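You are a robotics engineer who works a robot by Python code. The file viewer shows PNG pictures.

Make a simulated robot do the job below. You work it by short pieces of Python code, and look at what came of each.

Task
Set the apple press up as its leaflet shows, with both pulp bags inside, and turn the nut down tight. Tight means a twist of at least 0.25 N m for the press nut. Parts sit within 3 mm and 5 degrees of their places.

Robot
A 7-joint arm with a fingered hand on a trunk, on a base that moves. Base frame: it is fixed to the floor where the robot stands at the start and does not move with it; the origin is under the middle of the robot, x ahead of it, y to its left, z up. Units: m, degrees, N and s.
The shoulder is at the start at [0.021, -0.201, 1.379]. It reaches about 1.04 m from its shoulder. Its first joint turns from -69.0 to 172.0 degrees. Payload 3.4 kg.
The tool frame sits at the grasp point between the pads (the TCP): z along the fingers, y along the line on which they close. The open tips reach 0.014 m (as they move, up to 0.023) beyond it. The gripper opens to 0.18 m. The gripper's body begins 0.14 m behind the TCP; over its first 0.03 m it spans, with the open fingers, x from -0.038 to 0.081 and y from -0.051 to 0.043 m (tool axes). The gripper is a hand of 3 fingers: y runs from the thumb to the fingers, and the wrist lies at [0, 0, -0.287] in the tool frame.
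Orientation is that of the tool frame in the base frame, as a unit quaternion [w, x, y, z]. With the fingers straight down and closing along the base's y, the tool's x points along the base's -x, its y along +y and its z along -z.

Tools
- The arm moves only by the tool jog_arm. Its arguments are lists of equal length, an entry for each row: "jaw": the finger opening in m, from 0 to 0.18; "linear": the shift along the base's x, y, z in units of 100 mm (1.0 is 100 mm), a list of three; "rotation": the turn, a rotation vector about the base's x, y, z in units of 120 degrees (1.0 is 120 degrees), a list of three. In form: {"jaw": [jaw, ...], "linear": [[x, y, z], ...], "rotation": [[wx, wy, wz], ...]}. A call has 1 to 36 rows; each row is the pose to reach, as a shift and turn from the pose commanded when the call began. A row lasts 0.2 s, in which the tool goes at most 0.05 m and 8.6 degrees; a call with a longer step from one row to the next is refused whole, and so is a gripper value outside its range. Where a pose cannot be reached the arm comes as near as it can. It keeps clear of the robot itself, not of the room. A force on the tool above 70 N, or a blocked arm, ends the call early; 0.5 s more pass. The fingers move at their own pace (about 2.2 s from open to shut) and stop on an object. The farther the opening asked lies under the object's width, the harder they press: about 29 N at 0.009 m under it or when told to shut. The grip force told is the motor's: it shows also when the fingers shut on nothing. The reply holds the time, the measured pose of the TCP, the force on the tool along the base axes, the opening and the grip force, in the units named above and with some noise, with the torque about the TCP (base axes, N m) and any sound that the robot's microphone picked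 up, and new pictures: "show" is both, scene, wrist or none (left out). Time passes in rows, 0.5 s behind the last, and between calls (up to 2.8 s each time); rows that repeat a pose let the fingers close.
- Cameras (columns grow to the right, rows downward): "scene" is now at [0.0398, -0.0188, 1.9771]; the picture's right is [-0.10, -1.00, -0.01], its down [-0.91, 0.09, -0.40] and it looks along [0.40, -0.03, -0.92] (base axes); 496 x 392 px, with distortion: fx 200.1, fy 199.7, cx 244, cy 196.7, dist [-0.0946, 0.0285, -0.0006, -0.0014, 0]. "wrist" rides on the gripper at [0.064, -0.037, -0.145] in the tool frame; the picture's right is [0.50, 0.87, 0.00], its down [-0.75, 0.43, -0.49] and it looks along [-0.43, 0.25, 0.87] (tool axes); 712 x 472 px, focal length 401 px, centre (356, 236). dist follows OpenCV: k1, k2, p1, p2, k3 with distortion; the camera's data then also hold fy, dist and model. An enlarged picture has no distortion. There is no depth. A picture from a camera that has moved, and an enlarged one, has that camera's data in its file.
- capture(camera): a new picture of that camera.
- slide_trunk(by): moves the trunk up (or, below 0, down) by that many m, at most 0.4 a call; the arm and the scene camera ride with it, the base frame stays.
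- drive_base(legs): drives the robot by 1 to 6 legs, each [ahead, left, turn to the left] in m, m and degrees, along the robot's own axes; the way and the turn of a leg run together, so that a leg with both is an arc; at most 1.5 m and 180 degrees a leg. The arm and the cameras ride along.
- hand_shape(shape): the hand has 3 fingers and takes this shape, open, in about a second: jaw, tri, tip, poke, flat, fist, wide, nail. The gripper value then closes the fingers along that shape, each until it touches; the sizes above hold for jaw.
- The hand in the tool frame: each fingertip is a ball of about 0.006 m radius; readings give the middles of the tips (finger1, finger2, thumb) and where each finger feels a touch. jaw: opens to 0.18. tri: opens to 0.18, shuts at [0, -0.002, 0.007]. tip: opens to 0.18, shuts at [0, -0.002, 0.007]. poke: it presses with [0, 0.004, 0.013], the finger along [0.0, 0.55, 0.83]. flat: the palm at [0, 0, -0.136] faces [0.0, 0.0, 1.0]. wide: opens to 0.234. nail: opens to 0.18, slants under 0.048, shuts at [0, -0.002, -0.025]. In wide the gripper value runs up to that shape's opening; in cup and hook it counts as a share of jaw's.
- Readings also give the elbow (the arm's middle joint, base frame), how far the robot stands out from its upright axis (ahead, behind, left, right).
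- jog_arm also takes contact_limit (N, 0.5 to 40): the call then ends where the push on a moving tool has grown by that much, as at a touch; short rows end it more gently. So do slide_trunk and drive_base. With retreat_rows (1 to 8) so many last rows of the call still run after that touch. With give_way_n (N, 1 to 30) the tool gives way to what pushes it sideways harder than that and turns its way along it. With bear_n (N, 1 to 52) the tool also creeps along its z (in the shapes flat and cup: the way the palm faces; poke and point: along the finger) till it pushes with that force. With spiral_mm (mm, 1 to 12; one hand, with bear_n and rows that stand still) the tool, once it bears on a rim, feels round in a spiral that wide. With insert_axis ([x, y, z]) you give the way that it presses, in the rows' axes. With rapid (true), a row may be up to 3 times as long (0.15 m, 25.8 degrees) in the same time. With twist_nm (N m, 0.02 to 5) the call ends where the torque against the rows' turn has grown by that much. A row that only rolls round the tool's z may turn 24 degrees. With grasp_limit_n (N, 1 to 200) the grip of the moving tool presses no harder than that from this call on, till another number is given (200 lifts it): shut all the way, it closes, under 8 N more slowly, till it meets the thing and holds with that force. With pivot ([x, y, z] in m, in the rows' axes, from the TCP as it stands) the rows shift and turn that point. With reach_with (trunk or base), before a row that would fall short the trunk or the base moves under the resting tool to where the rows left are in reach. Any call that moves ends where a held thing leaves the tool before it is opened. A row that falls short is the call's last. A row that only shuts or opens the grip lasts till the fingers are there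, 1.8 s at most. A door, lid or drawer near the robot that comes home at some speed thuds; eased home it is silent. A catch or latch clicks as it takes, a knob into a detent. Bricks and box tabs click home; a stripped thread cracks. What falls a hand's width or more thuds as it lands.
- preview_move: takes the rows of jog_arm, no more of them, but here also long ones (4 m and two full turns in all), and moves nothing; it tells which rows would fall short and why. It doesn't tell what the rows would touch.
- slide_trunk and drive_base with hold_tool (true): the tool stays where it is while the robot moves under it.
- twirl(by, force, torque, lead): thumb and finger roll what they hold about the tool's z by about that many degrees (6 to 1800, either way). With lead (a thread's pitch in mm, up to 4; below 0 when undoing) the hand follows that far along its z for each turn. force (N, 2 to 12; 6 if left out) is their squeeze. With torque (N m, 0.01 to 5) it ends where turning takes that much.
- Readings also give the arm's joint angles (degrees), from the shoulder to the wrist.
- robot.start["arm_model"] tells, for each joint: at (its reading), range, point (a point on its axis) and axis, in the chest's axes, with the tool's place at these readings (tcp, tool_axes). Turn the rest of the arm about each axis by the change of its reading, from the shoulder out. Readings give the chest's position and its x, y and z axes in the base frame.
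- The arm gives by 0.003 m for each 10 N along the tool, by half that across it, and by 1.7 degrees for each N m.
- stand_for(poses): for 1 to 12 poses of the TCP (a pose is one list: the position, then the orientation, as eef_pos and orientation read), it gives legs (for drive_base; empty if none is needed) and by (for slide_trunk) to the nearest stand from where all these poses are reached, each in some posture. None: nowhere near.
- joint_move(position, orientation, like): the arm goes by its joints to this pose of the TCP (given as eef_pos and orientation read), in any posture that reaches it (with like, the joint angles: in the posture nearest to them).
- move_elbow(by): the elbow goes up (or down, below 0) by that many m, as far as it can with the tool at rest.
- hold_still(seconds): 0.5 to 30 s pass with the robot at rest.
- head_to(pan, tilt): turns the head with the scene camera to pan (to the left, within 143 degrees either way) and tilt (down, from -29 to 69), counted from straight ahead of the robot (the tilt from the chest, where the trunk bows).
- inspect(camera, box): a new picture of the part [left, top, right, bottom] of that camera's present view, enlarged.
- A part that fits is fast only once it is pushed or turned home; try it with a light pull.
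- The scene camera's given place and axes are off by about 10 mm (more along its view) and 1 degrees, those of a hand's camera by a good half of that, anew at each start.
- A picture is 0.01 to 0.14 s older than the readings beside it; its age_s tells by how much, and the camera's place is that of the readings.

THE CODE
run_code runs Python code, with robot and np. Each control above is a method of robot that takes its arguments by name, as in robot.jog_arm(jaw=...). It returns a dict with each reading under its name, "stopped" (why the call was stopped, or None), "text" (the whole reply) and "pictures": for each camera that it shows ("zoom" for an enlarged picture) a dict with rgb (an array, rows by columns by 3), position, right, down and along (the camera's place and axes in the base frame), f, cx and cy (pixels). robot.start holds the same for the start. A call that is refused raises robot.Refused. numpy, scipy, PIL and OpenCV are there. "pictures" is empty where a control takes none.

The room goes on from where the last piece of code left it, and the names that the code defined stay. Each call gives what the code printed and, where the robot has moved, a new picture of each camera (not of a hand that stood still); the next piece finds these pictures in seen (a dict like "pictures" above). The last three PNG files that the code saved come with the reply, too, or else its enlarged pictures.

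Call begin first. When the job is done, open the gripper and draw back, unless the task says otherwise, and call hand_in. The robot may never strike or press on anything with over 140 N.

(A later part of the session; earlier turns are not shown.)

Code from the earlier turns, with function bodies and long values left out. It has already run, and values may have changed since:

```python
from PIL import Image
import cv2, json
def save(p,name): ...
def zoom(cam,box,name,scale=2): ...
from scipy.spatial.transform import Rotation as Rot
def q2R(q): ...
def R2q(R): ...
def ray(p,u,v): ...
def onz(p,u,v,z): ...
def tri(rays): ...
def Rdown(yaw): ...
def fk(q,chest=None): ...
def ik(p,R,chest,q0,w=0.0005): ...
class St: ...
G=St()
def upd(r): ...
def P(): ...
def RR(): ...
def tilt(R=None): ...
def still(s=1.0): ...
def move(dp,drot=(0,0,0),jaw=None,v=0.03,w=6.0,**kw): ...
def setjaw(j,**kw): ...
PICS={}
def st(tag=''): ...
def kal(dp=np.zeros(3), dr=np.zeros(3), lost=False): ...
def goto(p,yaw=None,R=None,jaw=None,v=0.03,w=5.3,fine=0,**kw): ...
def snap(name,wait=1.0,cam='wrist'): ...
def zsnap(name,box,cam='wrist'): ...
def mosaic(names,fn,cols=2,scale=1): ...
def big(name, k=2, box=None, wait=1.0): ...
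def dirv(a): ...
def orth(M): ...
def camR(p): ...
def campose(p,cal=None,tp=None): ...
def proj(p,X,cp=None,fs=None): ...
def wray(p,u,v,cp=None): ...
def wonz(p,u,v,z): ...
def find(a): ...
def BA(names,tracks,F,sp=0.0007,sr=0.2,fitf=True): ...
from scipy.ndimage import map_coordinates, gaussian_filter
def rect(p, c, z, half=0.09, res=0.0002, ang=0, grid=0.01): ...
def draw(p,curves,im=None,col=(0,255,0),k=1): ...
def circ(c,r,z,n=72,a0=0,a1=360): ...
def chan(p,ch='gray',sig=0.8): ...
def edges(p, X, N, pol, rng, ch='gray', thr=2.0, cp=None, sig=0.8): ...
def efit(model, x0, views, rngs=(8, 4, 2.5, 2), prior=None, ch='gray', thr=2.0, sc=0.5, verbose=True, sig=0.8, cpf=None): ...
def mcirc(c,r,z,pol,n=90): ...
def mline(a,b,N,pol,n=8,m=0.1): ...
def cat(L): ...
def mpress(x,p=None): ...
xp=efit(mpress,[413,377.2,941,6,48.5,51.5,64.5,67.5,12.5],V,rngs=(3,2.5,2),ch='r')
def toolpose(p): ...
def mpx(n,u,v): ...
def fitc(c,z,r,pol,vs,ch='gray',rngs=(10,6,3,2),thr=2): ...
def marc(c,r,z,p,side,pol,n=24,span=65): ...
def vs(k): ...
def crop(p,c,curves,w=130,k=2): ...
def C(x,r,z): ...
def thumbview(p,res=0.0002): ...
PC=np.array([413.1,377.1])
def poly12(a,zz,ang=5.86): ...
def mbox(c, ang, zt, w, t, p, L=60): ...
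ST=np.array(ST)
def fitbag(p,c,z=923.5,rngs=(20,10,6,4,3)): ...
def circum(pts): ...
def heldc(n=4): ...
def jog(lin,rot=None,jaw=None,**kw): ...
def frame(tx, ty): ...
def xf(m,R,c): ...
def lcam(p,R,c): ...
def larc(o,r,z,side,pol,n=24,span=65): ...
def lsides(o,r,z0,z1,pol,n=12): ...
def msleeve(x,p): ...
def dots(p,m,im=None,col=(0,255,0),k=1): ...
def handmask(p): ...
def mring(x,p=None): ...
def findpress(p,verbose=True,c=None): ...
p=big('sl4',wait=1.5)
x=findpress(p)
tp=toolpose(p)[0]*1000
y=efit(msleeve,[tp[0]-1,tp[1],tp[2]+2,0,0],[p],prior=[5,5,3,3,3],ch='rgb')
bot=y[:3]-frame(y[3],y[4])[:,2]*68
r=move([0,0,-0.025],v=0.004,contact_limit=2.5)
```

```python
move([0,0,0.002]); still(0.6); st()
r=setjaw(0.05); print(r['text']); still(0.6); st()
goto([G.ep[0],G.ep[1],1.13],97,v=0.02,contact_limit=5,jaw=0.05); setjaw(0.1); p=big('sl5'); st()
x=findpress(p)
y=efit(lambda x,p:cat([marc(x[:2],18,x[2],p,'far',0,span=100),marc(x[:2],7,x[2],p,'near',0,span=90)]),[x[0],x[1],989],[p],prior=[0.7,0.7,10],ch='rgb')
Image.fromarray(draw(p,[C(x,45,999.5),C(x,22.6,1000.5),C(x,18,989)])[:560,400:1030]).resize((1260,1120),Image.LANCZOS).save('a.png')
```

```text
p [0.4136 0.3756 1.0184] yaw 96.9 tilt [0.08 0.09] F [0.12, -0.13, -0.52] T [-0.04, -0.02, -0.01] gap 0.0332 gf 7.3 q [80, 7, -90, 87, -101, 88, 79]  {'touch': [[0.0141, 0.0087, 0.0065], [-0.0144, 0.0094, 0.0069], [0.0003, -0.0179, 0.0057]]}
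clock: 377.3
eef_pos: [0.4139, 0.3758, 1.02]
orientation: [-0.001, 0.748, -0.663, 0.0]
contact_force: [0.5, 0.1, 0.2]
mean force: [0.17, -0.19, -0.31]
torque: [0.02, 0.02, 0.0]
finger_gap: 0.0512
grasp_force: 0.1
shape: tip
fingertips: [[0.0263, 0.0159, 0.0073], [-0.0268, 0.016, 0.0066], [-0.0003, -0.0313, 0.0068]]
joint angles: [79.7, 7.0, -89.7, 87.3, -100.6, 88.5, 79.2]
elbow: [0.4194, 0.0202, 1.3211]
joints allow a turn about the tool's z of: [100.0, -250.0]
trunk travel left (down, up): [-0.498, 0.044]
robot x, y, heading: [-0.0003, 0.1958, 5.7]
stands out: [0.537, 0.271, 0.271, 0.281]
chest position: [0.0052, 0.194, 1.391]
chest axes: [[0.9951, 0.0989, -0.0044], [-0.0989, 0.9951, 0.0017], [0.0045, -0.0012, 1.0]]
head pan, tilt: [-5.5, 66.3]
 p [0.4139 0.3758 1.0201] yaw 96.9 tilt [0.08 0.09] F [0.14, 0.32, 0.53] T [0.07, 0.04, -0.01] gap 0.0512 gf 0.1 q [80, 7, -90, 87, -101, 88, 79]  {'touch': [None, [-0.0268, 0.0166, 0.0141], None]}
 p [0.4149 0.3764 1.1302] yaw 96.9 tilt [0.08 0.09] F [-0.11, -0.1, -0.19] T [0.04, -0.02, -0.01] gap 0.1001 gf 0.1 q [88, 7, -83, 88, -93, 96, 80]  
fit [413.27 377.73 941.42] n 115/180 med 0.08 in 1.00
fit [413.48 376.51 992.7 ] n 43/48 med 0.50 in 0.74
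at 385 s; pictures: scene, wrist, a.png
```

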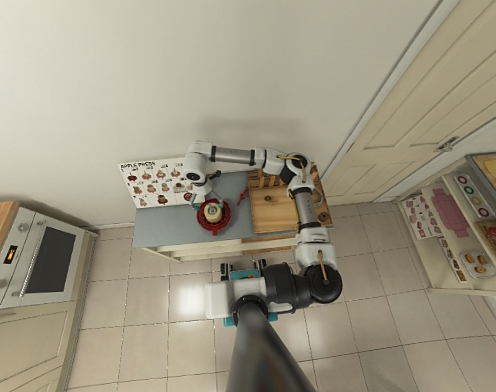

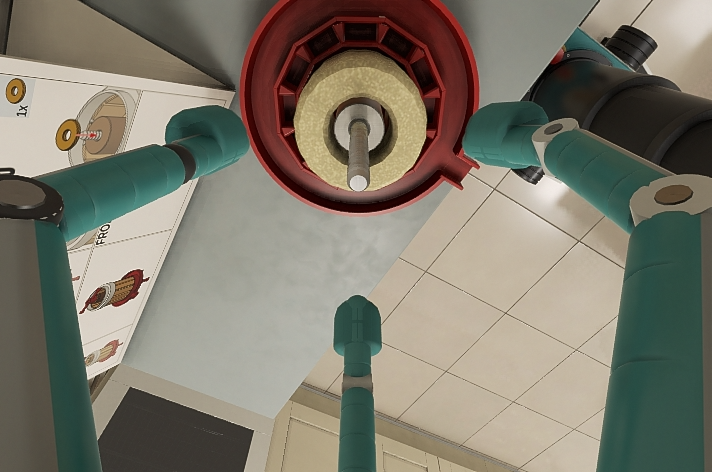

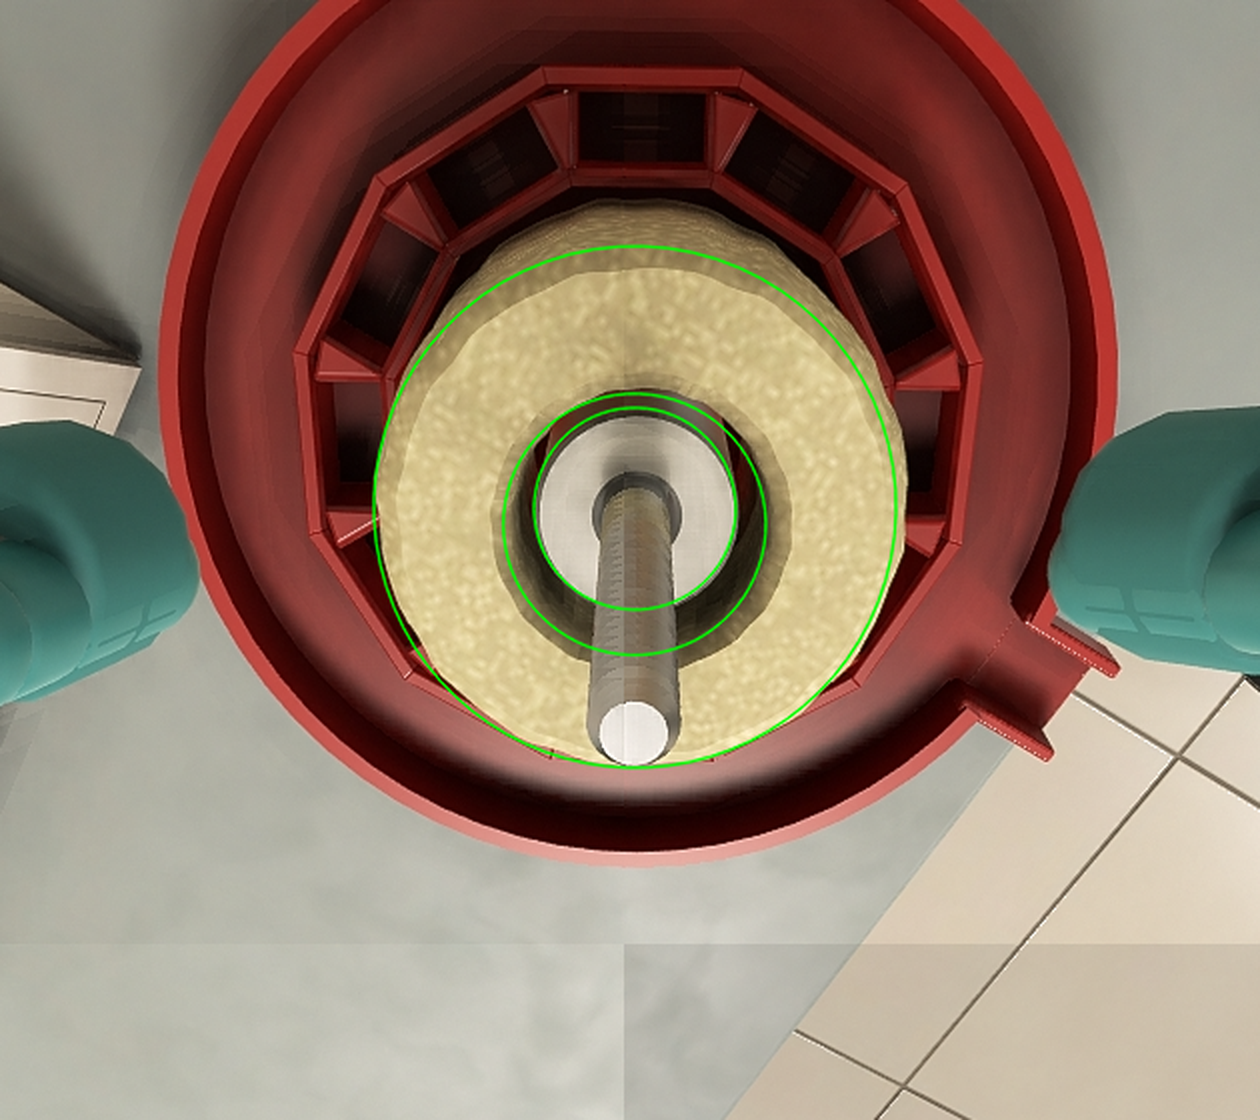

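```python
goto([0.43,0.40,1.17],25,jaw=0.16); still(1); st()
p=snap('lf',0); print(proj(p,[[0.62,0.5,1.04]]))
z=robot.inspect(camera='scene',box=[165,125,250,192])['pictures']['zoom']
im=cv2.resize(z['rgb'],None,fx=2.5,fy=2.5,interpolation=cv2.INTER_CUBIC)
def sproj(z,X):
    Y=(np.atleast_2d(X)-z['position'])@np.array([z['right'],z['down'],z['along']]).T
    return np.c_[Y[:,0]/Y[:,2]*z['f']+z['cx'],Y[:,1]/Y[:,2]*z['f']+z['cy']]
for dz,col in ((0.14,(255,0,0)),(0.232,(0,255,0)),(0.287,(0,0,255)),(0.34,(255,0,255))):
    cv2.polylines(im,[(sproj(z,circ(G.ep,0.05,G.ep[2]+dz))*2.5).astype(np.int32)],False,col,1,cv2.LINE_AA)
Image.fromarray(im).save('a.png')
```

```text
p [0.4301 0.4003 1.169 ] yaw 25.3 tilt [-0.22 -0.05] F [-0.18, 0.17, -0.12] T [-0.01, 0.0, -0.02] gap 0.1617 gf 0.1 q [91, 3, -81, 81, -91, 99, 149]  
[[249.5459 336.0742]]
at 391 s; pictures: scene, wrist, a.png
```

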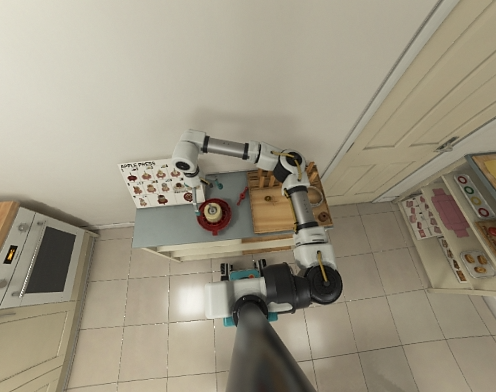

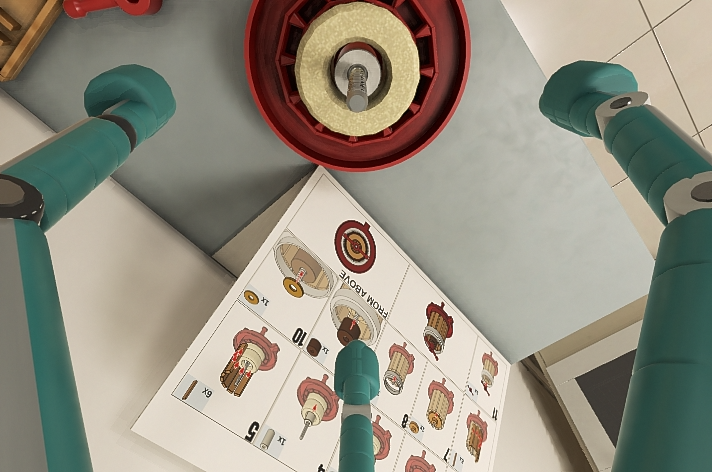

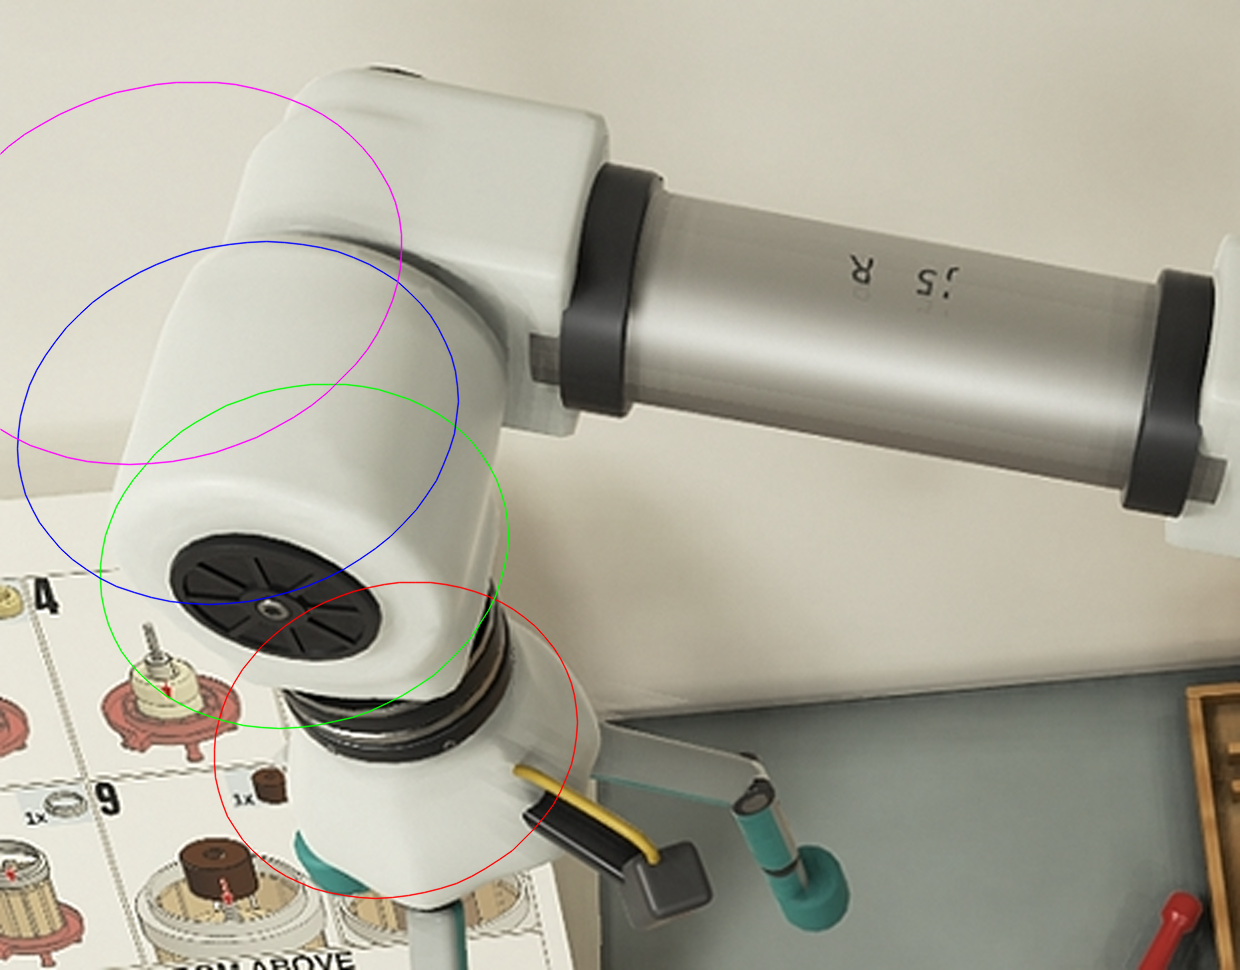

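```python
ims=[]
for box,rot in (([175,310,300,420],215),([440,390,520,465],200),([360,330,470,440],200),([400,280,490,370],200)):
    z=robot.inspect(camera='wrist',box=box)['pictures']['zoom']
    ims.append(np.array(Image.fromarray(z['rgb']).rotate(rot-25 if rot==200 else rot-5,Image.BICUBIC)))
mosaic(ims,'a.png',scale=1.3)
```

```text
at 391 s; pictures: a.png
```

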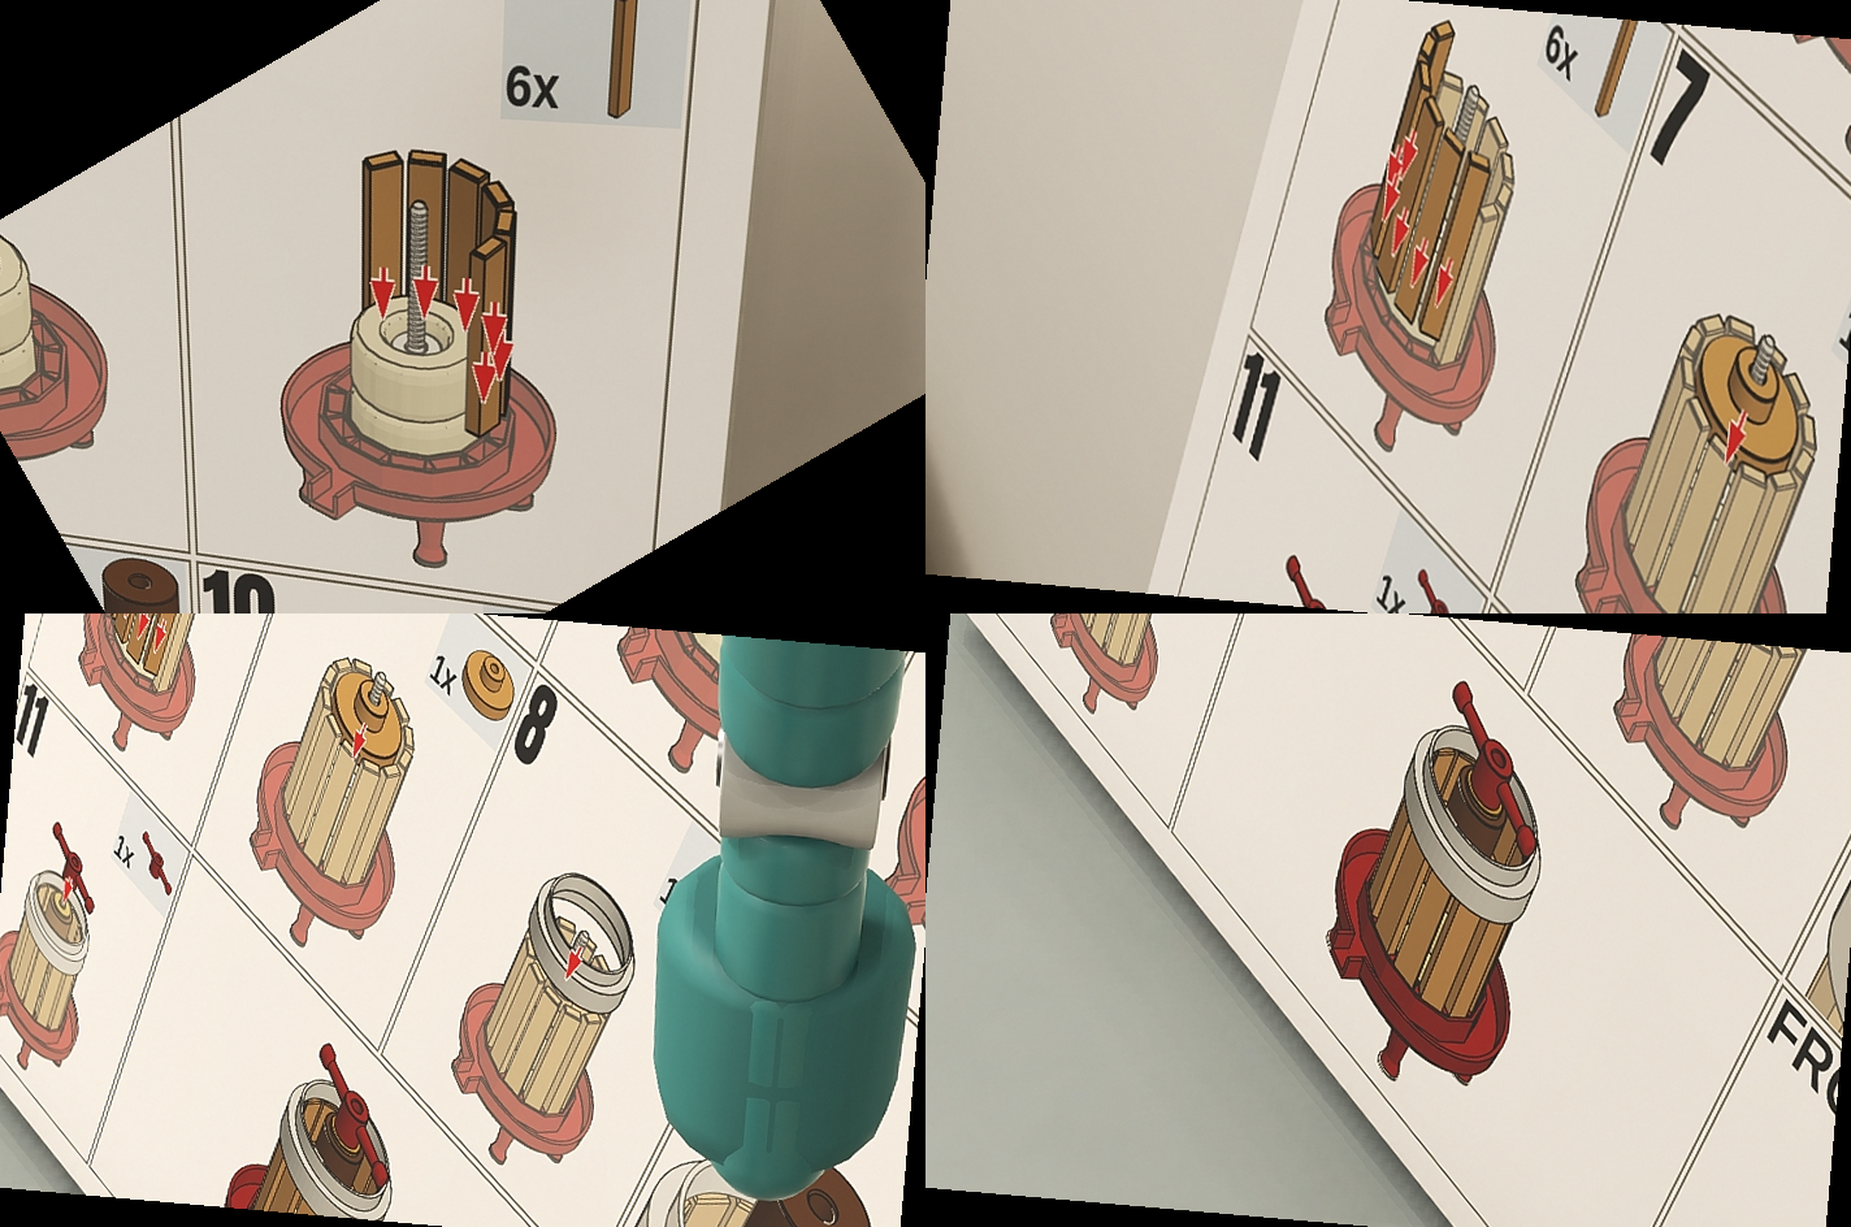

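```python
from scipy.spatial import ConvexHull
SW,STH,SL,CH=24.0,12.0,131.0,1.0
def stave_verts(L=None,ch=None):
    L=L or SL; ch=CH if ch is None else ch; V=[]
    for sx in (-1,1):
        for sy in (-1,1):
            for z,sz in ((0,-1),(-L,1)):
                V+=[[sx*STH/2,sy*(SW/2-ch),z+sz*ch],[sx*(STH/2-ch),sy*SW/2,z+sz*ch],[sx*(STH/2-ch),sy*(SW/2-ch),z]]
    return np.array(V,float)
def stR(x): return frame(x[4],x[5])@Rot.from_euler('z',x[3],degrees=True).as_matrix()
def sil(p,V,R,c,step=4.0,zmin=-1e9):
    W=(V@R.T+c)/1000; uv=proj(p,W); h=ConvexHull(uv).vertices; L=[]; cen=V.mean(0)
    for i,j in zip(h,np.roll(h,-1)):
        d=np.linalg.norm(V[i]-V[j])
        if d>5:
            st_=step if d>40 else 1.0
            L.append(mline(V[i],V[j],np.array([1.,0.3,0.2]),0,max(int(d/st_),3),1.2/d))
    m=cat(L); k=m[0][:,2]*1000>zmin
    return tuple(a[k] for a in m)
def fitstave(p,x0,prior,zmin=-1e9,rngs=(8,5,3,2),verbose=True,thr=3,L=None):
    x=np.array(x0,float); V=stave_verts(L); pr=np.array(prior,float); x0=x.copy()
    loc=sil(p,V,stR(x),x[:3],zmin=zmin)
    x=efit(lambda x,p:xf(loc,stR(x),x[:3]),x0,[p],rngs=rngs,ch='rgb',prior=pr,thr=thr,verbose=verbose)
    return x,xf(loc,stR(x),x[:3])
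# tray floor height by photo-consistency
sc=[]
for z in np.arange(0.876,0.892,0.001):
    ims=[cv2.cvtColor(rect(PICS[n],[0.5,-0.06],z,0.04,0.0004),cv2.COLOR_RGB2GRAY).astype(float) for n in ('t1','t2','t6','t7','t8')]
    ims=[gaussian_filter(i,1.5)-gaussian_filter(i,10) for i in ims]; sc.append((round(z,3),round(np.mean(ims,0).std(),3)))
print(sc)
A0=5.9
def pickpose(i,kind='b',lean=0,depth=8.0,s=None):
    s=ST[i] if s is None else s
    yaw=A0+30 if kind=='b' else A0+270
    R=Rot.from_rotvec(np.radians(-lean)*np.r_[dirv(A0+90),0]).as_matrix()@Rdown(yaw)
    c=np.array([s[0],s[1],s[2]-depth])   # centre line at the level of the two far fingers
    er=np.r_[dirv(A0),0]; l=np.radians(lean)
    rr=23.6/1.5/np.cos(l)
    far=c+er*11.6                         # middle between the two far balls
    ax=er*np.cos(l)+np.array([0,0,np.sin(l)])
    tcp=far-ax*rr/2-R[:,2]*7
    return tcp/1000,yaw,R
goto([0.45,0.25,1.17],36,jaw=0.034)
t,yaw,R=pickpose(1); print(t)
goto(t+[0,0,0.1],yaw,R); goto(t+[0,0,0.03],yaw,R,v=0.015,fine=1); p=big('st'); p['mask']=handmask(p); st()
x,m=fitstave(p,[*ST[1][:3],5.9,0,0],[3,3,1.0,1,0.7,0.7],zmin=-105)
Image.fromarray(dots(p,m)).save('a.png')
```

```text
[(np.float64(0.876), np.float64(2.086)), (np.float64(0.877), np.float64(2.109)), (np.float64(0.878), np.float64(2.131)), (np.float64(0.879), np.float64(2.151)), (np.float64(0.88), np.float64(2.171)), (np.float64(0.881), np.float64(2.188)), (np.float64(0.882), np.float64(2.203)), (np.float64(0.883), np.float64(2.217)), (np.float64(0.884), np.float64(2.229)), (np.float64(0.885), np.float64(2.237)), (np.float64(0.886), np.float64(2.242)), (np.float64(0.887), np.float64(2.245)), (np.float64(0.888), np.float64(2.245)), (np.float64(0.889), np.float64(2.242)), (np.float64(0.89), np.float64(2.236)), (np.float64(0.891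), np.float64(2.23)), (np.float64(0.892), np.float64(2.221))]
[0.6159 0.044  1.014 ]
 p [0.6144 0.044  1.0445] yaw 35.6 tilt [0.11 0.04] F [0.05, 0.17, 0.02] T [0.02, 0.01, 0.05] gap 0.0326 gf 0.0 q [80, 43, -81, 79, -98, 90, 95]  
fit [ 611.95   41.34 1020.3     6.19    0.2     0.47] n 80/84 med 0.13 in 1.00
at 400 s; pictures: scene, wrist, a.png
```

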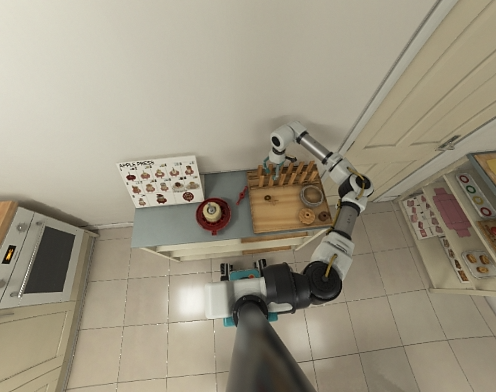

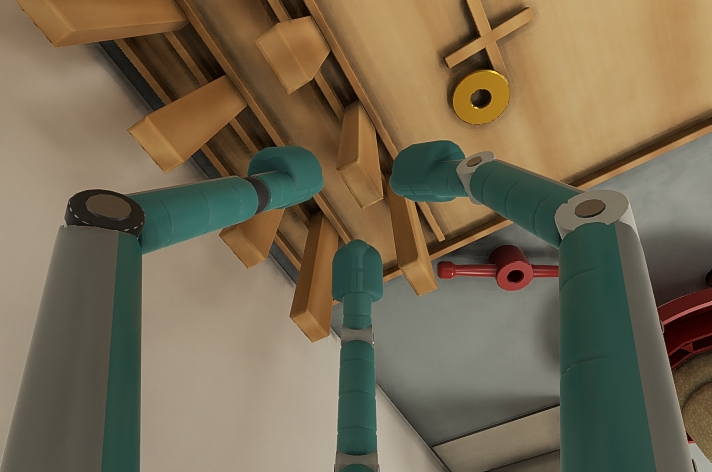

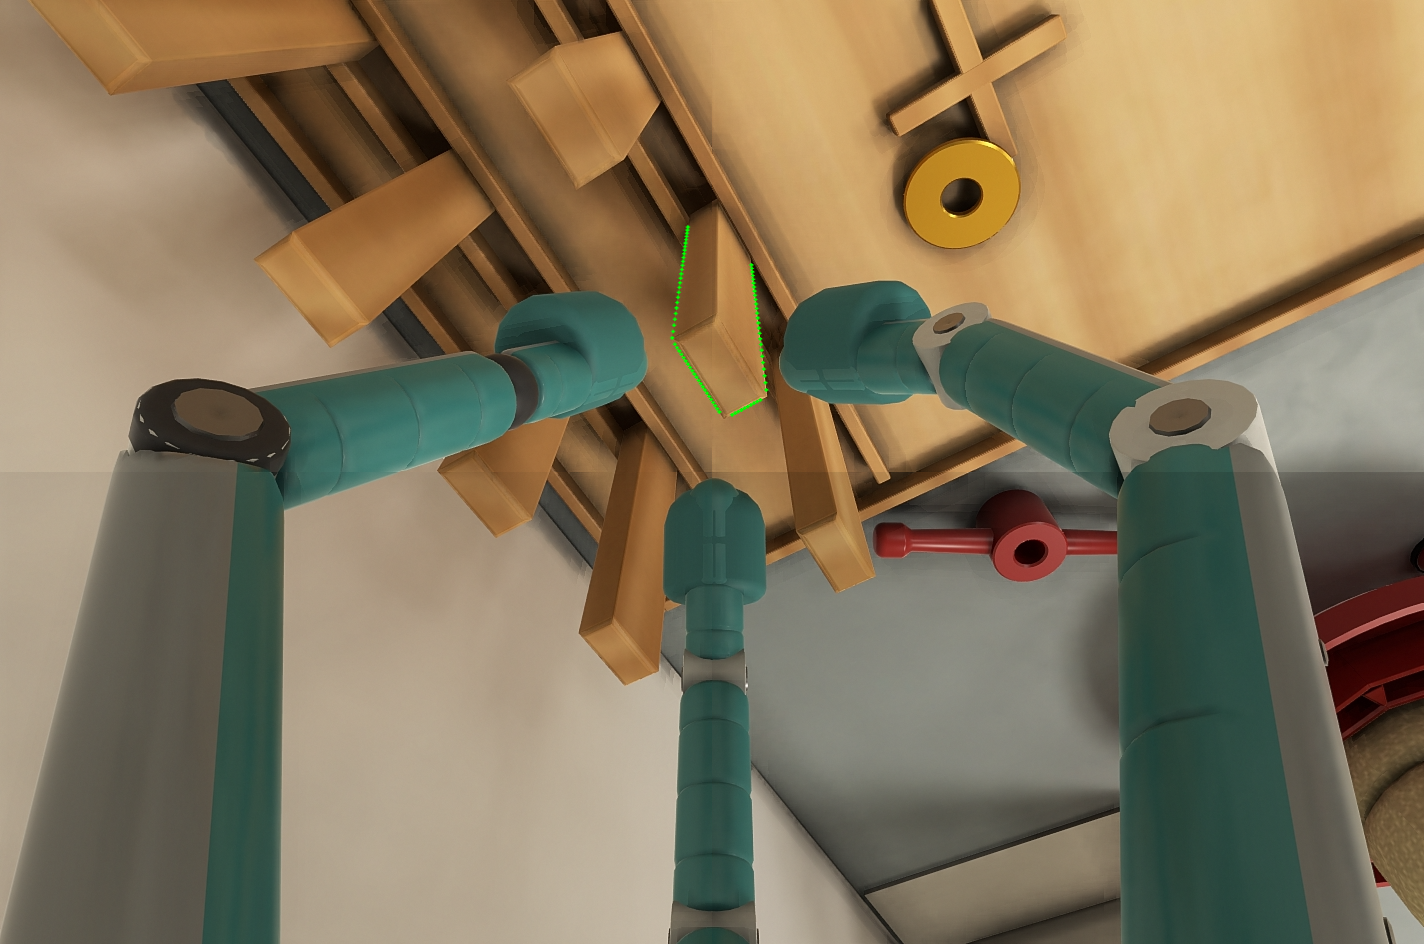

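```python
z=zsnap('z',[300,95,420,215]); 
def stave_verts(L=None,ch=None,cv=None,w=None,t=None):
    L=L or SL; ch=CH if ch is None else ch; cv=CV if cv is None else cv; w=w or SW; t=t or STH; V=[]
    for sx in (-1,1):
        for sy in (-1,1):
            for z,sz in ((0,-1),(-L,1)):
                V+=[[sx*t/2,sy*(w/2-cv),z+sz*ch],[sx*(t/2-cv),sy*w/2,z+sz*ch],[sx*(t/2-ch),sy*(w/2-ch),z]]
    return np.array(V,float)
for CV in (0.1,0.3,0.5,0.7):
    x,m=fitstave(z,[611.8,43,1015.5,5.9,0,0],[3,3,10,1,0.7,0.7],zmin=-105,rngs=(14,8,5,3))
Image.fromarray(cv2.resize(z['rgb'],None,fx=2,fy=2,interpolation=cv2.INTER_CUBIC)).save('a.png')
```

```text
fit [ 612.82   43.37 1015.76    5.81    0.03    0.07] n 81/86 med 0.05 in 1.00
fit [ 612.56   42.75 1017.11    5.81    0.01    0.05] n 81/86 med 0.06 in 1.00
fit [ 612.28   42.12 1018.52    5.8     0.01    0.05] n 81/86 med 0.06 in 1.00
fit [ 612.01   41.49 1019.9     5.8    -0.      0.04] n 79/84 med 0.06 in 1.00
at 400 s; pictures: a.png
```

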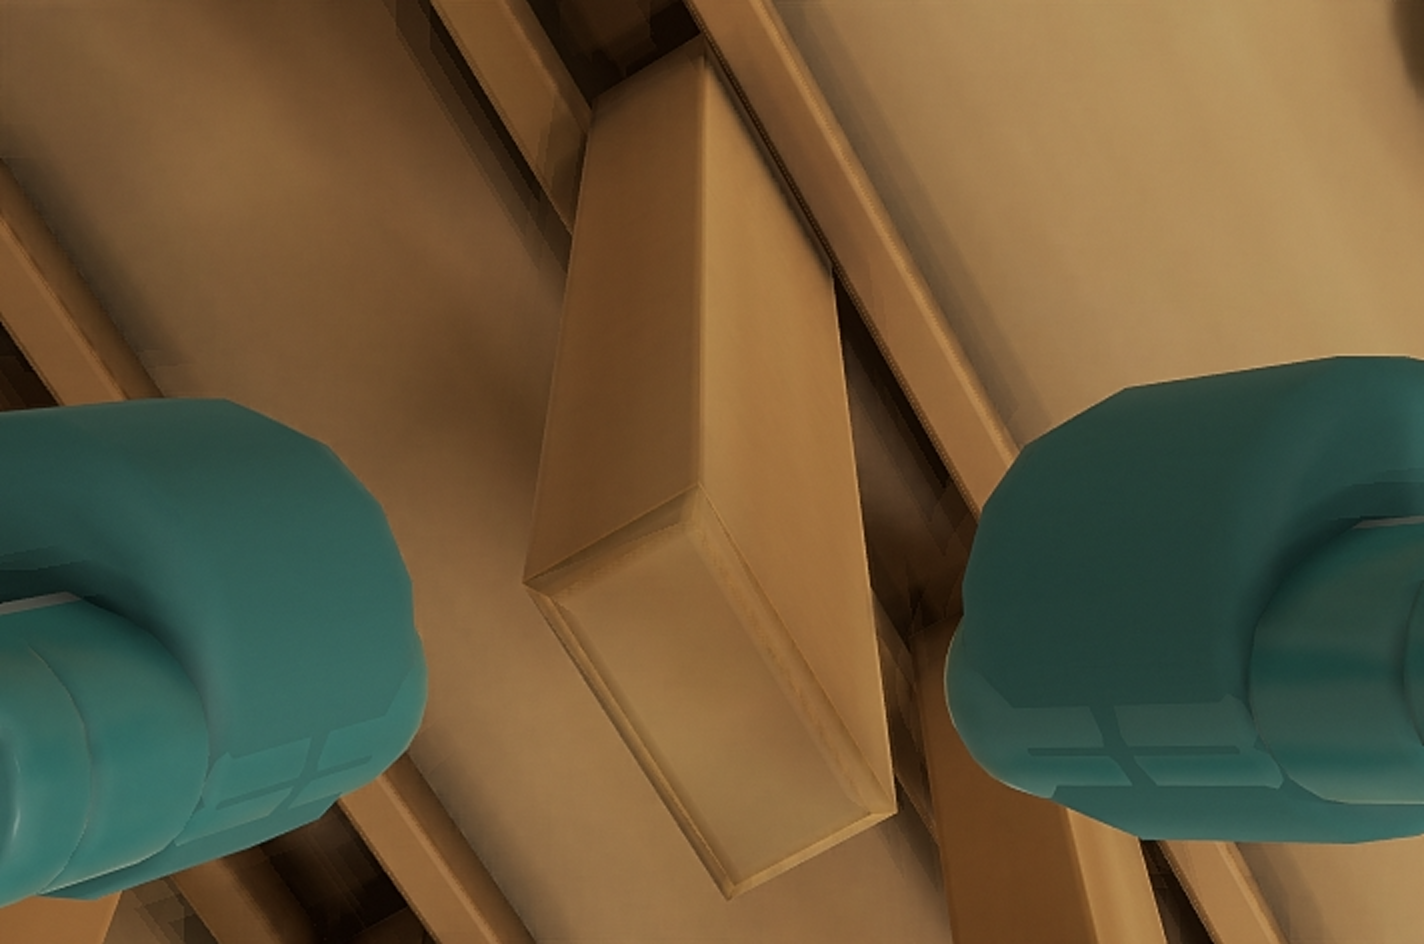

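```python
CV=0.05;CH=1.5;SL=130.0
def fitstave(p,x0,prior,zmin=-1e9,rngs=(8,5,3,2),verbose=True,thr=3,L=None):
    x=np.array(x0,float); V=stave_verts(L); pr=np.array(prior,float); x0=x.copy()
    loc=sil(p,V,stR(x),x[:3],zmin=zmin)
    x=efit(lambda x,p:xf(loc,stR(x),x[:3]),x0,[p],rngs=rngs,ch='rgb',prior=pr,thr=thr,verbose=verbose)
    return x,xf(loc,stR(x),x[:3])
x,m=fitstave(z,[611.8,43,1016,5.9,0,0],[3,3,3,1,0.7,0.7],zmin=-105,rngs=(14,8,5,3))
t,yaw,R=pickpose(1,s=x); tp=toolpose(z)[0]; print(t,tp)
move(t-tp,v=0.006,contact_limit=3); st()
setjaw(0.0,grasp_limit_n=6); still(1.5); st(); print(G.r['fingertips'])
def inhand(z,x0=None,zmin=-1e9,verbose=True,pr=(3,3,3,5,4,4)):
    tp,Rt=toolpose(z); z['mask']=handmask(z)
    x,m=fitstave(z,x0,pr,zmin=zmin,rngs=(20,10,5,3),verbose=verbose)
    return x,m
z1=zsnap('z1',[300,90,420,270]); x1,m=inhand(z1,x,zmin=-105)
move([0,0,0.04],v=0.008,contact_limit=4); still(0.8); st()
z2=zsnap('z2',[300,90,420,270]); x2,m2=inhand(z2,x1+[0,0,40,0,0,0]); print(x1[:3]-toolpose(z1)[0]*1000,x2[:3]-toolpose(z2)[0]*1000)
mosaic([dots(z1,m)[:,150:560],dots(z2,m2)[:,150:560]],'a.png',scale=2)
```

```text
fit [ 612.89   43.53 1015.9     5.82    0.02    0.05] n 79/84 med 0.05 in 1.00
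[0.6166 0.0439 1.0149] [0.6151 0.0447 1.0442]
 p [0.6178 0.0431 1.016 ] yaw 35.6 tilt [0.11 0.04] F [0.0, 1.5, 0.4] T [0.01, 0.0, -0.02] gap 0.0326 gf 0.0 q [78, 42, -82, 77, -99, 88, 94]  
 p [0.6177 0.0431 1.0159] yaw 35.6 tilt [-0.04  0.11] F [-0.04, 0.12, 0.02] T [0.03, 0.01, 0.03] gap 0.0105 gf 6.3 q [78, 42, -82, 77, -99, 88, 94]  {'touch': [[0.0094, 0.0072, 0.0079], [-0.0035, 0.0031, 0.0059], [0.0027, -0.0051, 0.0056]]}
[[0.0138, 0.0084, 0.0078], [-0.0057, 0.0003, 0.0043], [0.0, -0.0083, 0.0056]]
fit [ 610.83   44.5  1016.86    2.71   -0.73    2.36] n 39/84 med 0.04 in 0.97
 p [0.6168 0.0434 1.0549] yaw 35.6 tilt [0.11 0.04] F [-0.01, -0.15, -0.36] T [0.02, -0.01, 0.0] gap 0.0111 gf 5.2 q [81, 43, -81, 78, -98, 92, 95]  {'touch': [[0.0112, 0.0058, 0.0069], [-0.0024, 0.0022, 0.005], [0.0038, -0.0053, 0.0064]]}
fit [ 610.23   38.38 1063.63    6.13    0.65    0.26] n 50/130 med 0.14 in 0.82
[-6.3919  0.3291  1.7807] [-7.0011 -4.7504  9.0347]
at 408 s; pictures: scene, wrist, a.png
```

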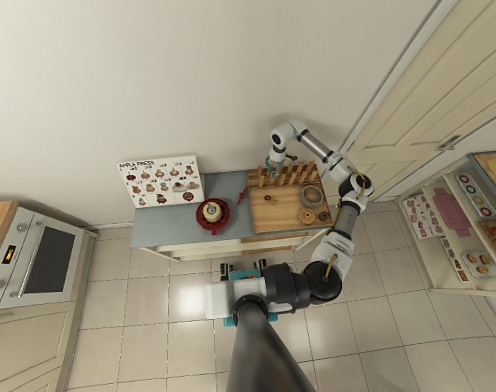

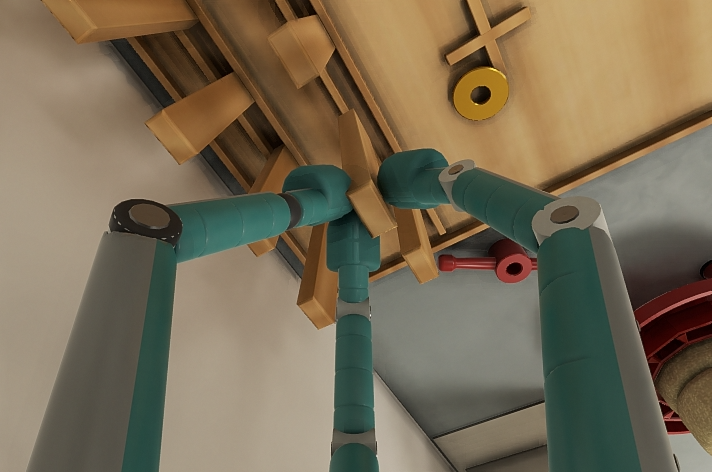

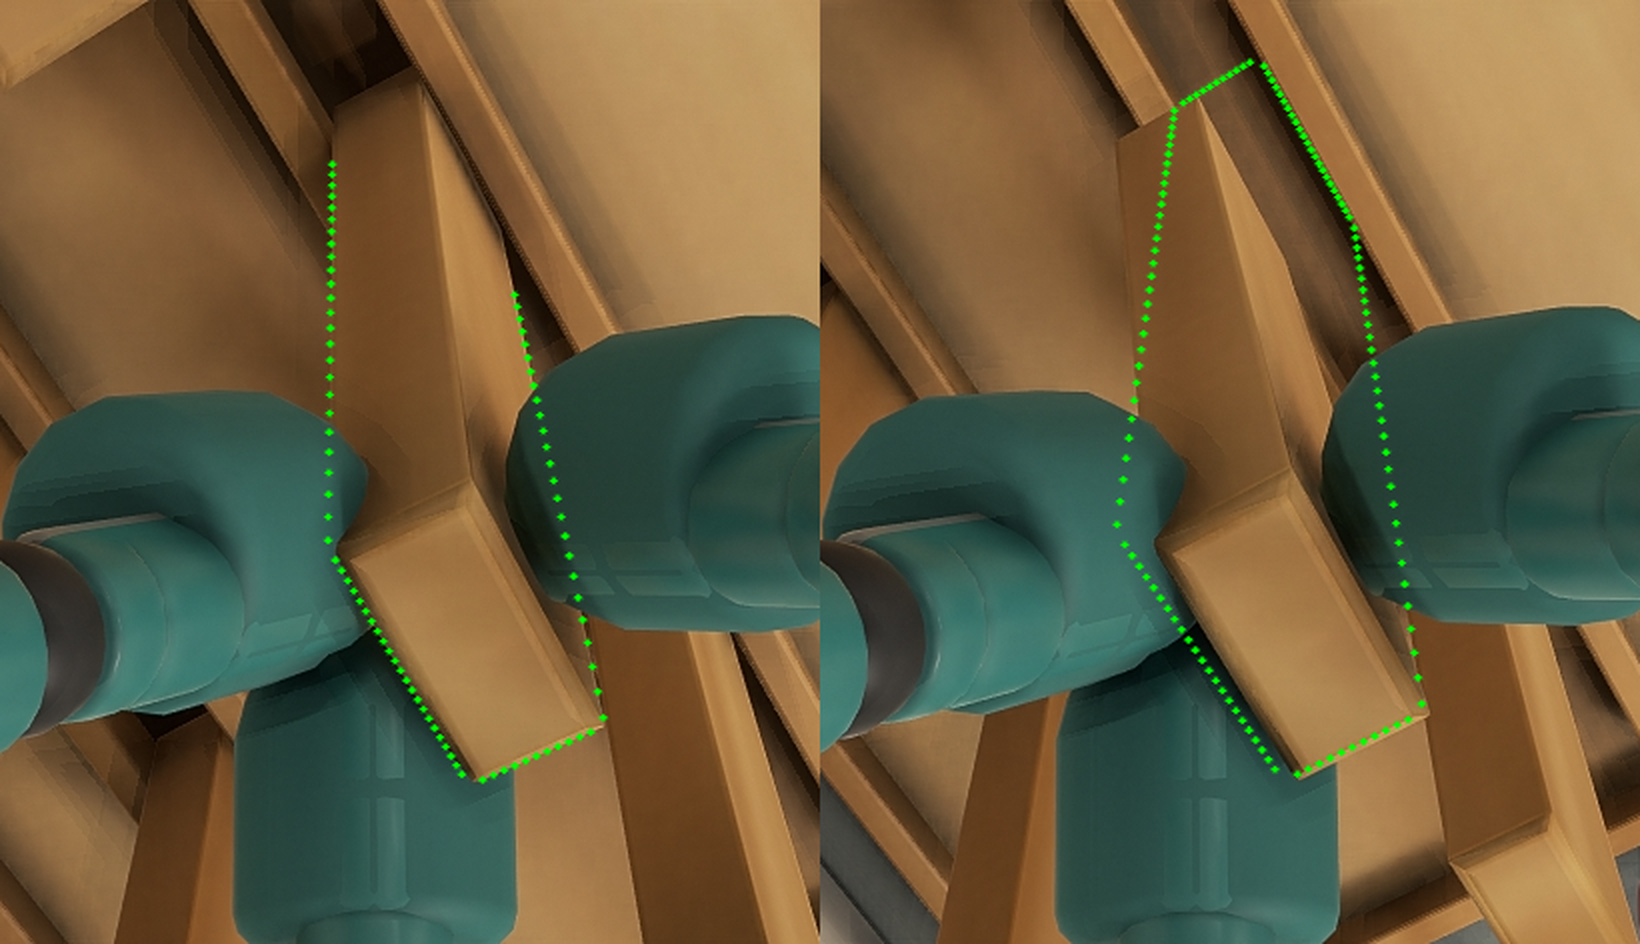

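```python
def multifit(z,x0,tilts=((0,0),(3,0),(-3,0),(0,3),(0,-3),(-3,3),(3,3),(3,-3),(-3,-3)),pr=(2,2,1.5,5,4,4),zmin=-1e9):
    best=None; z['mask']=handmask(z)
    for tx,ty in tilts:
        x=np.array(x0,float); x[4]+=tx; x[5]+=ty
        x,m=fitstave(z,x,pr,zmin=zmin,rngs=(16,8,4,3),verbose=False); q=G.fitq[0]*G.fitq[3]
        if best is None or q>best[0]: best=(q,x,m,G.fitq)
    return best[1:]
x2,m2,q=multifit(z2,x1+[0,0,38,0,0,0]); print(x2,q,x2[:3]-toolpose(z2)[0]*1000)
for i in range(3):
    still(5); z3=zsnap('z3',[300,90,420,270]); x3,m3,q=multifit(z3,x2,tilts=((0,0),)); print(x3,q,G.r['fingertips'],G.r['grasp_force'])
mosaic([dots(z2,m2)[:,150:560],dots(z3,m3)[:,150:560]],'a.png',scale=2)
```

```text
[ 610.3266   43.1886 1055.9003    4.0036   -3.7744    1.4347] (81, 130, 0.07214936371586136, 0.9753086419753086) [-6.9084  0.0598  1.3019]
[ 609.7487   42.6737 1056.702     4.2667   -4.77      1.0504] (81, 130, 0.10695210196546988, 0.9506172839506173) [[0.0135, 0.0084, 0.0076], [-0.0062, 0.0025, 0.0043], [0.0004, -0.0072, 0.0066]] 5.7
[ 610.677    44.6485 1054.375     5.6648   -4.8192    0.7171] (68, 130, 0.5211279273825624, 0.5882352941176471) [[0.0128, 0.0083, 0.0087], [-0.0052, 0.0017, 0.0048], [0.0004, -0.0072, 0.0066]] 5.7
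[ 610.0018   43.6903 1055.5466    2.2061   -5.1004    1.5897] (85, 130, 0.07293839554912193, 0.8705882352941177) [[0.0136, 0.0089, 0.0076], [-0.0052, 0.0017, 0.0048], [0.0004, -0.0072, 0.0066]] 5.9
at 423 s; pictures: scene, wrist, a.png
```

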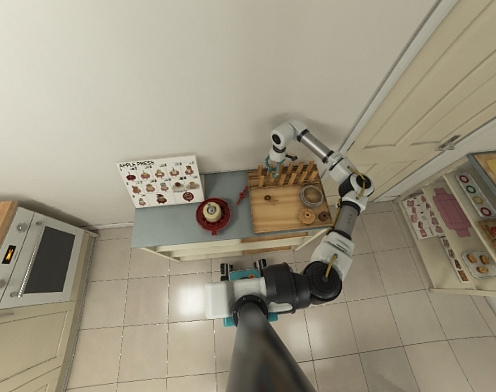

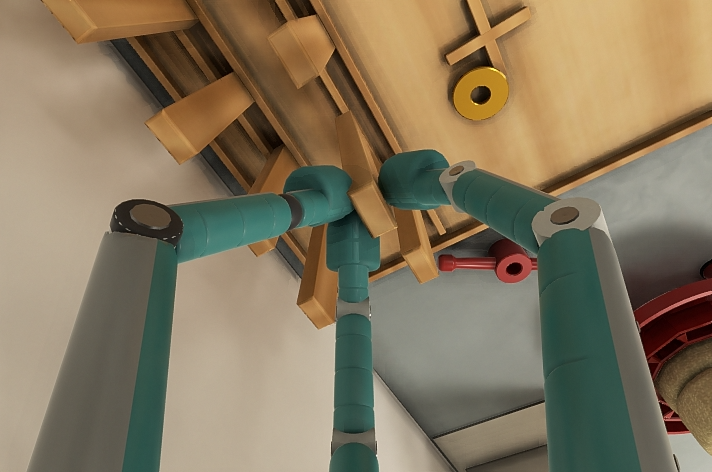

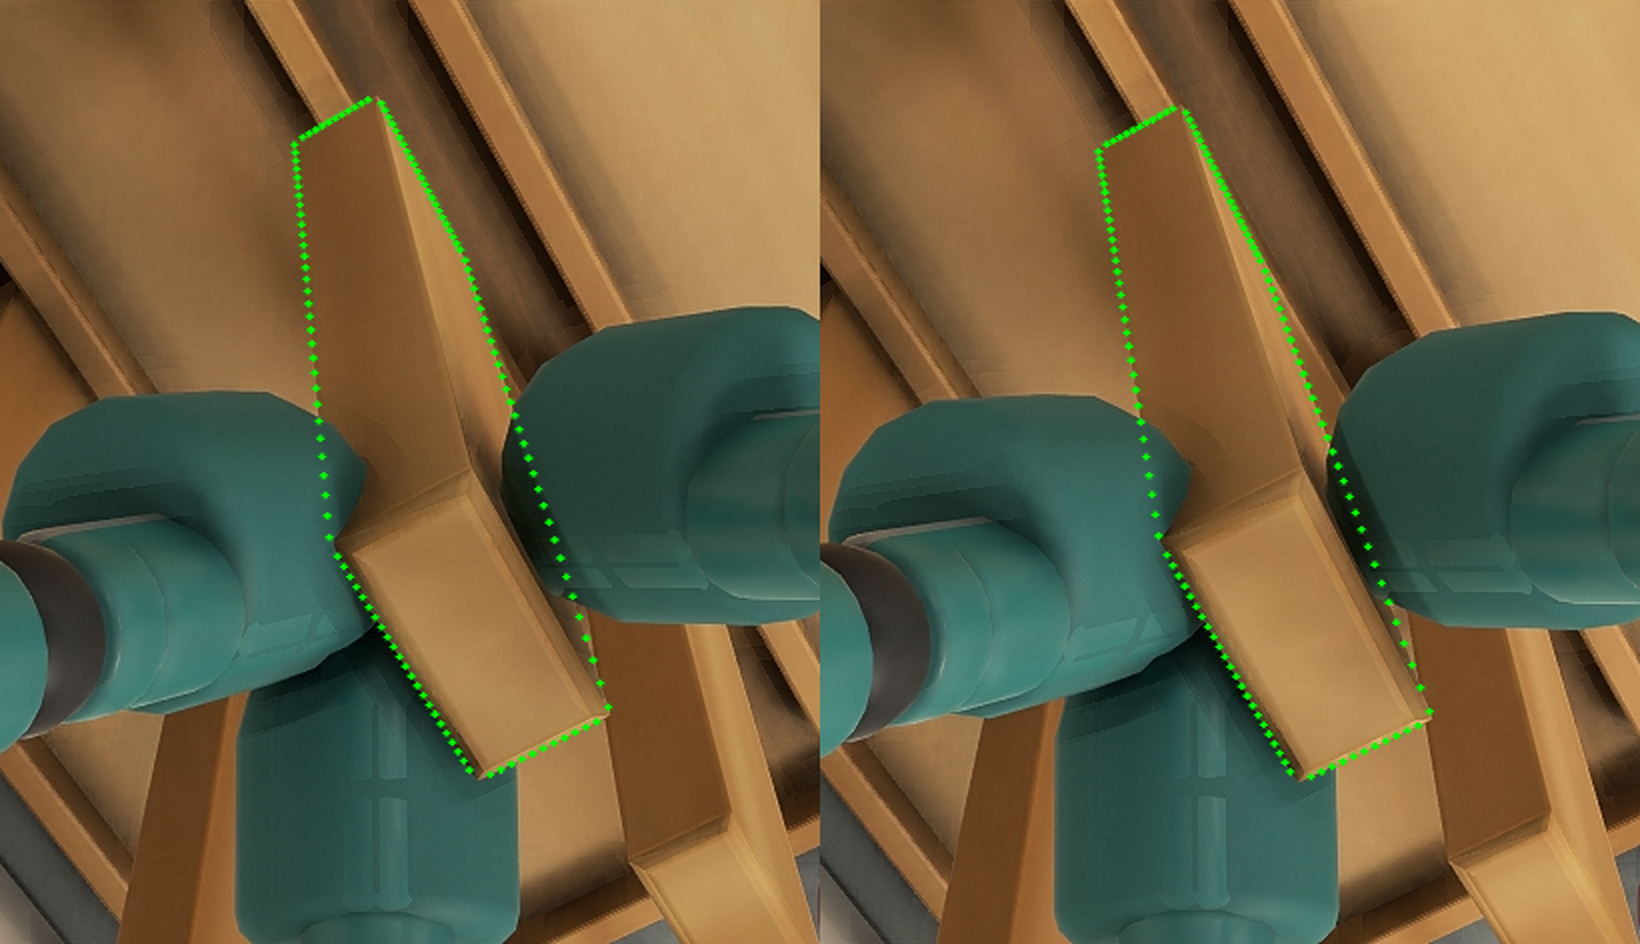

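```python
def x2pose(x): return np.array(x[:3]),stR(x)
def pose2x(c,R):
    a=R[:,2]; tx=np.degrees(np.arctan2(a[0],a[2])); ty=np.degrees(np.arctan2(a[1],a[2]))
    Rz=frame(tx,ty).T@R; return np.r_[c,np.degrees(np.arctan2(Rz[1,0],Rz[0,0])),tx,ty]
def setH(z,x):
    tp,Rt=toolpose(z); c,R=x2pose(x); G.H=(Rt.T@(c-tp*1000),Rt.T@R)
def predict(z):
    tp,Rt=toolpose(z); return pose2x(tp*1000+Rt@G.H[0],Rt@G.H[1])
def measure(name='sz',tilts=((0,0),),pr=(1.0,1.0,0.7,3,3,3),zmin=-1e9,wait=1.0,box=(270,45,448,281)):
    z=big(name,k=4,box=box,wait=wait)
    x,m,q=multifit(z,predict(z),tilts=tilts,pr=pr,zmin=zmin)
    if q[3]<0.8 and len(tilts)==1:
        x,m,q=multifit(z,predict(z),tilts=((0,0),(1.5,0),(-1.5,0),(0,1.5),(0,-1.5),(3,0),(-3,0),(0,3),(0,-3)),pr=pr,zmin=zmin)
    setH(z,x); G.m=m; G.q=q
    print('  stave',x.round(2),'q %d/%d %.2f %.2f'%q,'inhand',G.H[0].round(1))
    return z,x
def toolfor(bot,ang):
    # tool pose that puts the stave upright, its bottom centre at bot (mm), thickness along ang
    Rs=Rot.from_euler('z',ang,degrees=True).as_matrix(); c=np.array(bot)+[0,0,SL]
    Rt=Rs@G.H[1].T; return (c-Rt@G.H[0])/1000,Rt
def sock(th,c=None):
    c=PC if c is None else c
    return np.array(c[:2])+58.05*dirv(th)
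def yawof(R,near):
    y=np.degrees(np.arctan2(-R[0,1],R[1,1])); return near+((y-near+180)%360-180)
setH(z3,x3)
goto([G.ep[0],G.ep[1],1.2],36,v=0.02)
goto([0.53,0.15,1.235],80,v=0.025)
th=xp[3]+60
# the stave's own x axis points from the single finger to the pair, so inward at the press
t,Rt=toolfor([*sock(th),1105],th+180); yw=yawof(Rt,th+210); print(t,yw,tilt(Rt))
goto([0.47,0.33,1.24],200); goto(t,yw,Rt); st()
t,Rt=toolfor([*sock(th),1060],th+180); goto(t,yw,Rt,v=0.015); st()
z,x=measure(); p=big('pr',wait=0); c=findpress(p)
mosaic([dots(z,G.m),p['rgb'][:,300:1100]],'a.png')
```

```text
[0.4332 0.4239 1.2335] 279.23341951770914 [3.5539 3.7379]
 p [0.4341 0.4245 1.2324] yaw 279.1 tilt [3.72 4.2 ] F [1.3, -0.4, -0.6] T [-0.04, -0.01, -0.02] gap 0.0101 gf 6.6 q [99, 2, -80, 80, -86, 98, -104]  {'touch': [[0.0115, 0.0063, 0.0085], [-0.0022, 0.0019, 0.0057], [0.0017, -0.0045, 0.0061]]}
 p [0.4321 0.4244 1.1887] yaw 279.3 tilt [3.52 3.62] F [-0.4, -1.1, -1.0] T [0.04, 0.0, -0.01] gap 0.0101 gf 6.1 q [96, 2, -82, 82, -89, 95, -104]  {'touch': [[0.0109, 0.0058, 0.0084], [-0.002, 0.0015, 0.0063], [0.0013, -0.0039, 0.0068]]}
  stave [ 435.99  431.06 1190.89 -113.78    0.9     1.98] q 92/130 0.06 0.99 inhand [ 6.3  5.  -1.3]
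fit [413.71 375.64 940.96] n 122/180 med 0.07 in 1.00
at 445 s; pictures: scene, wrist, a.png
```

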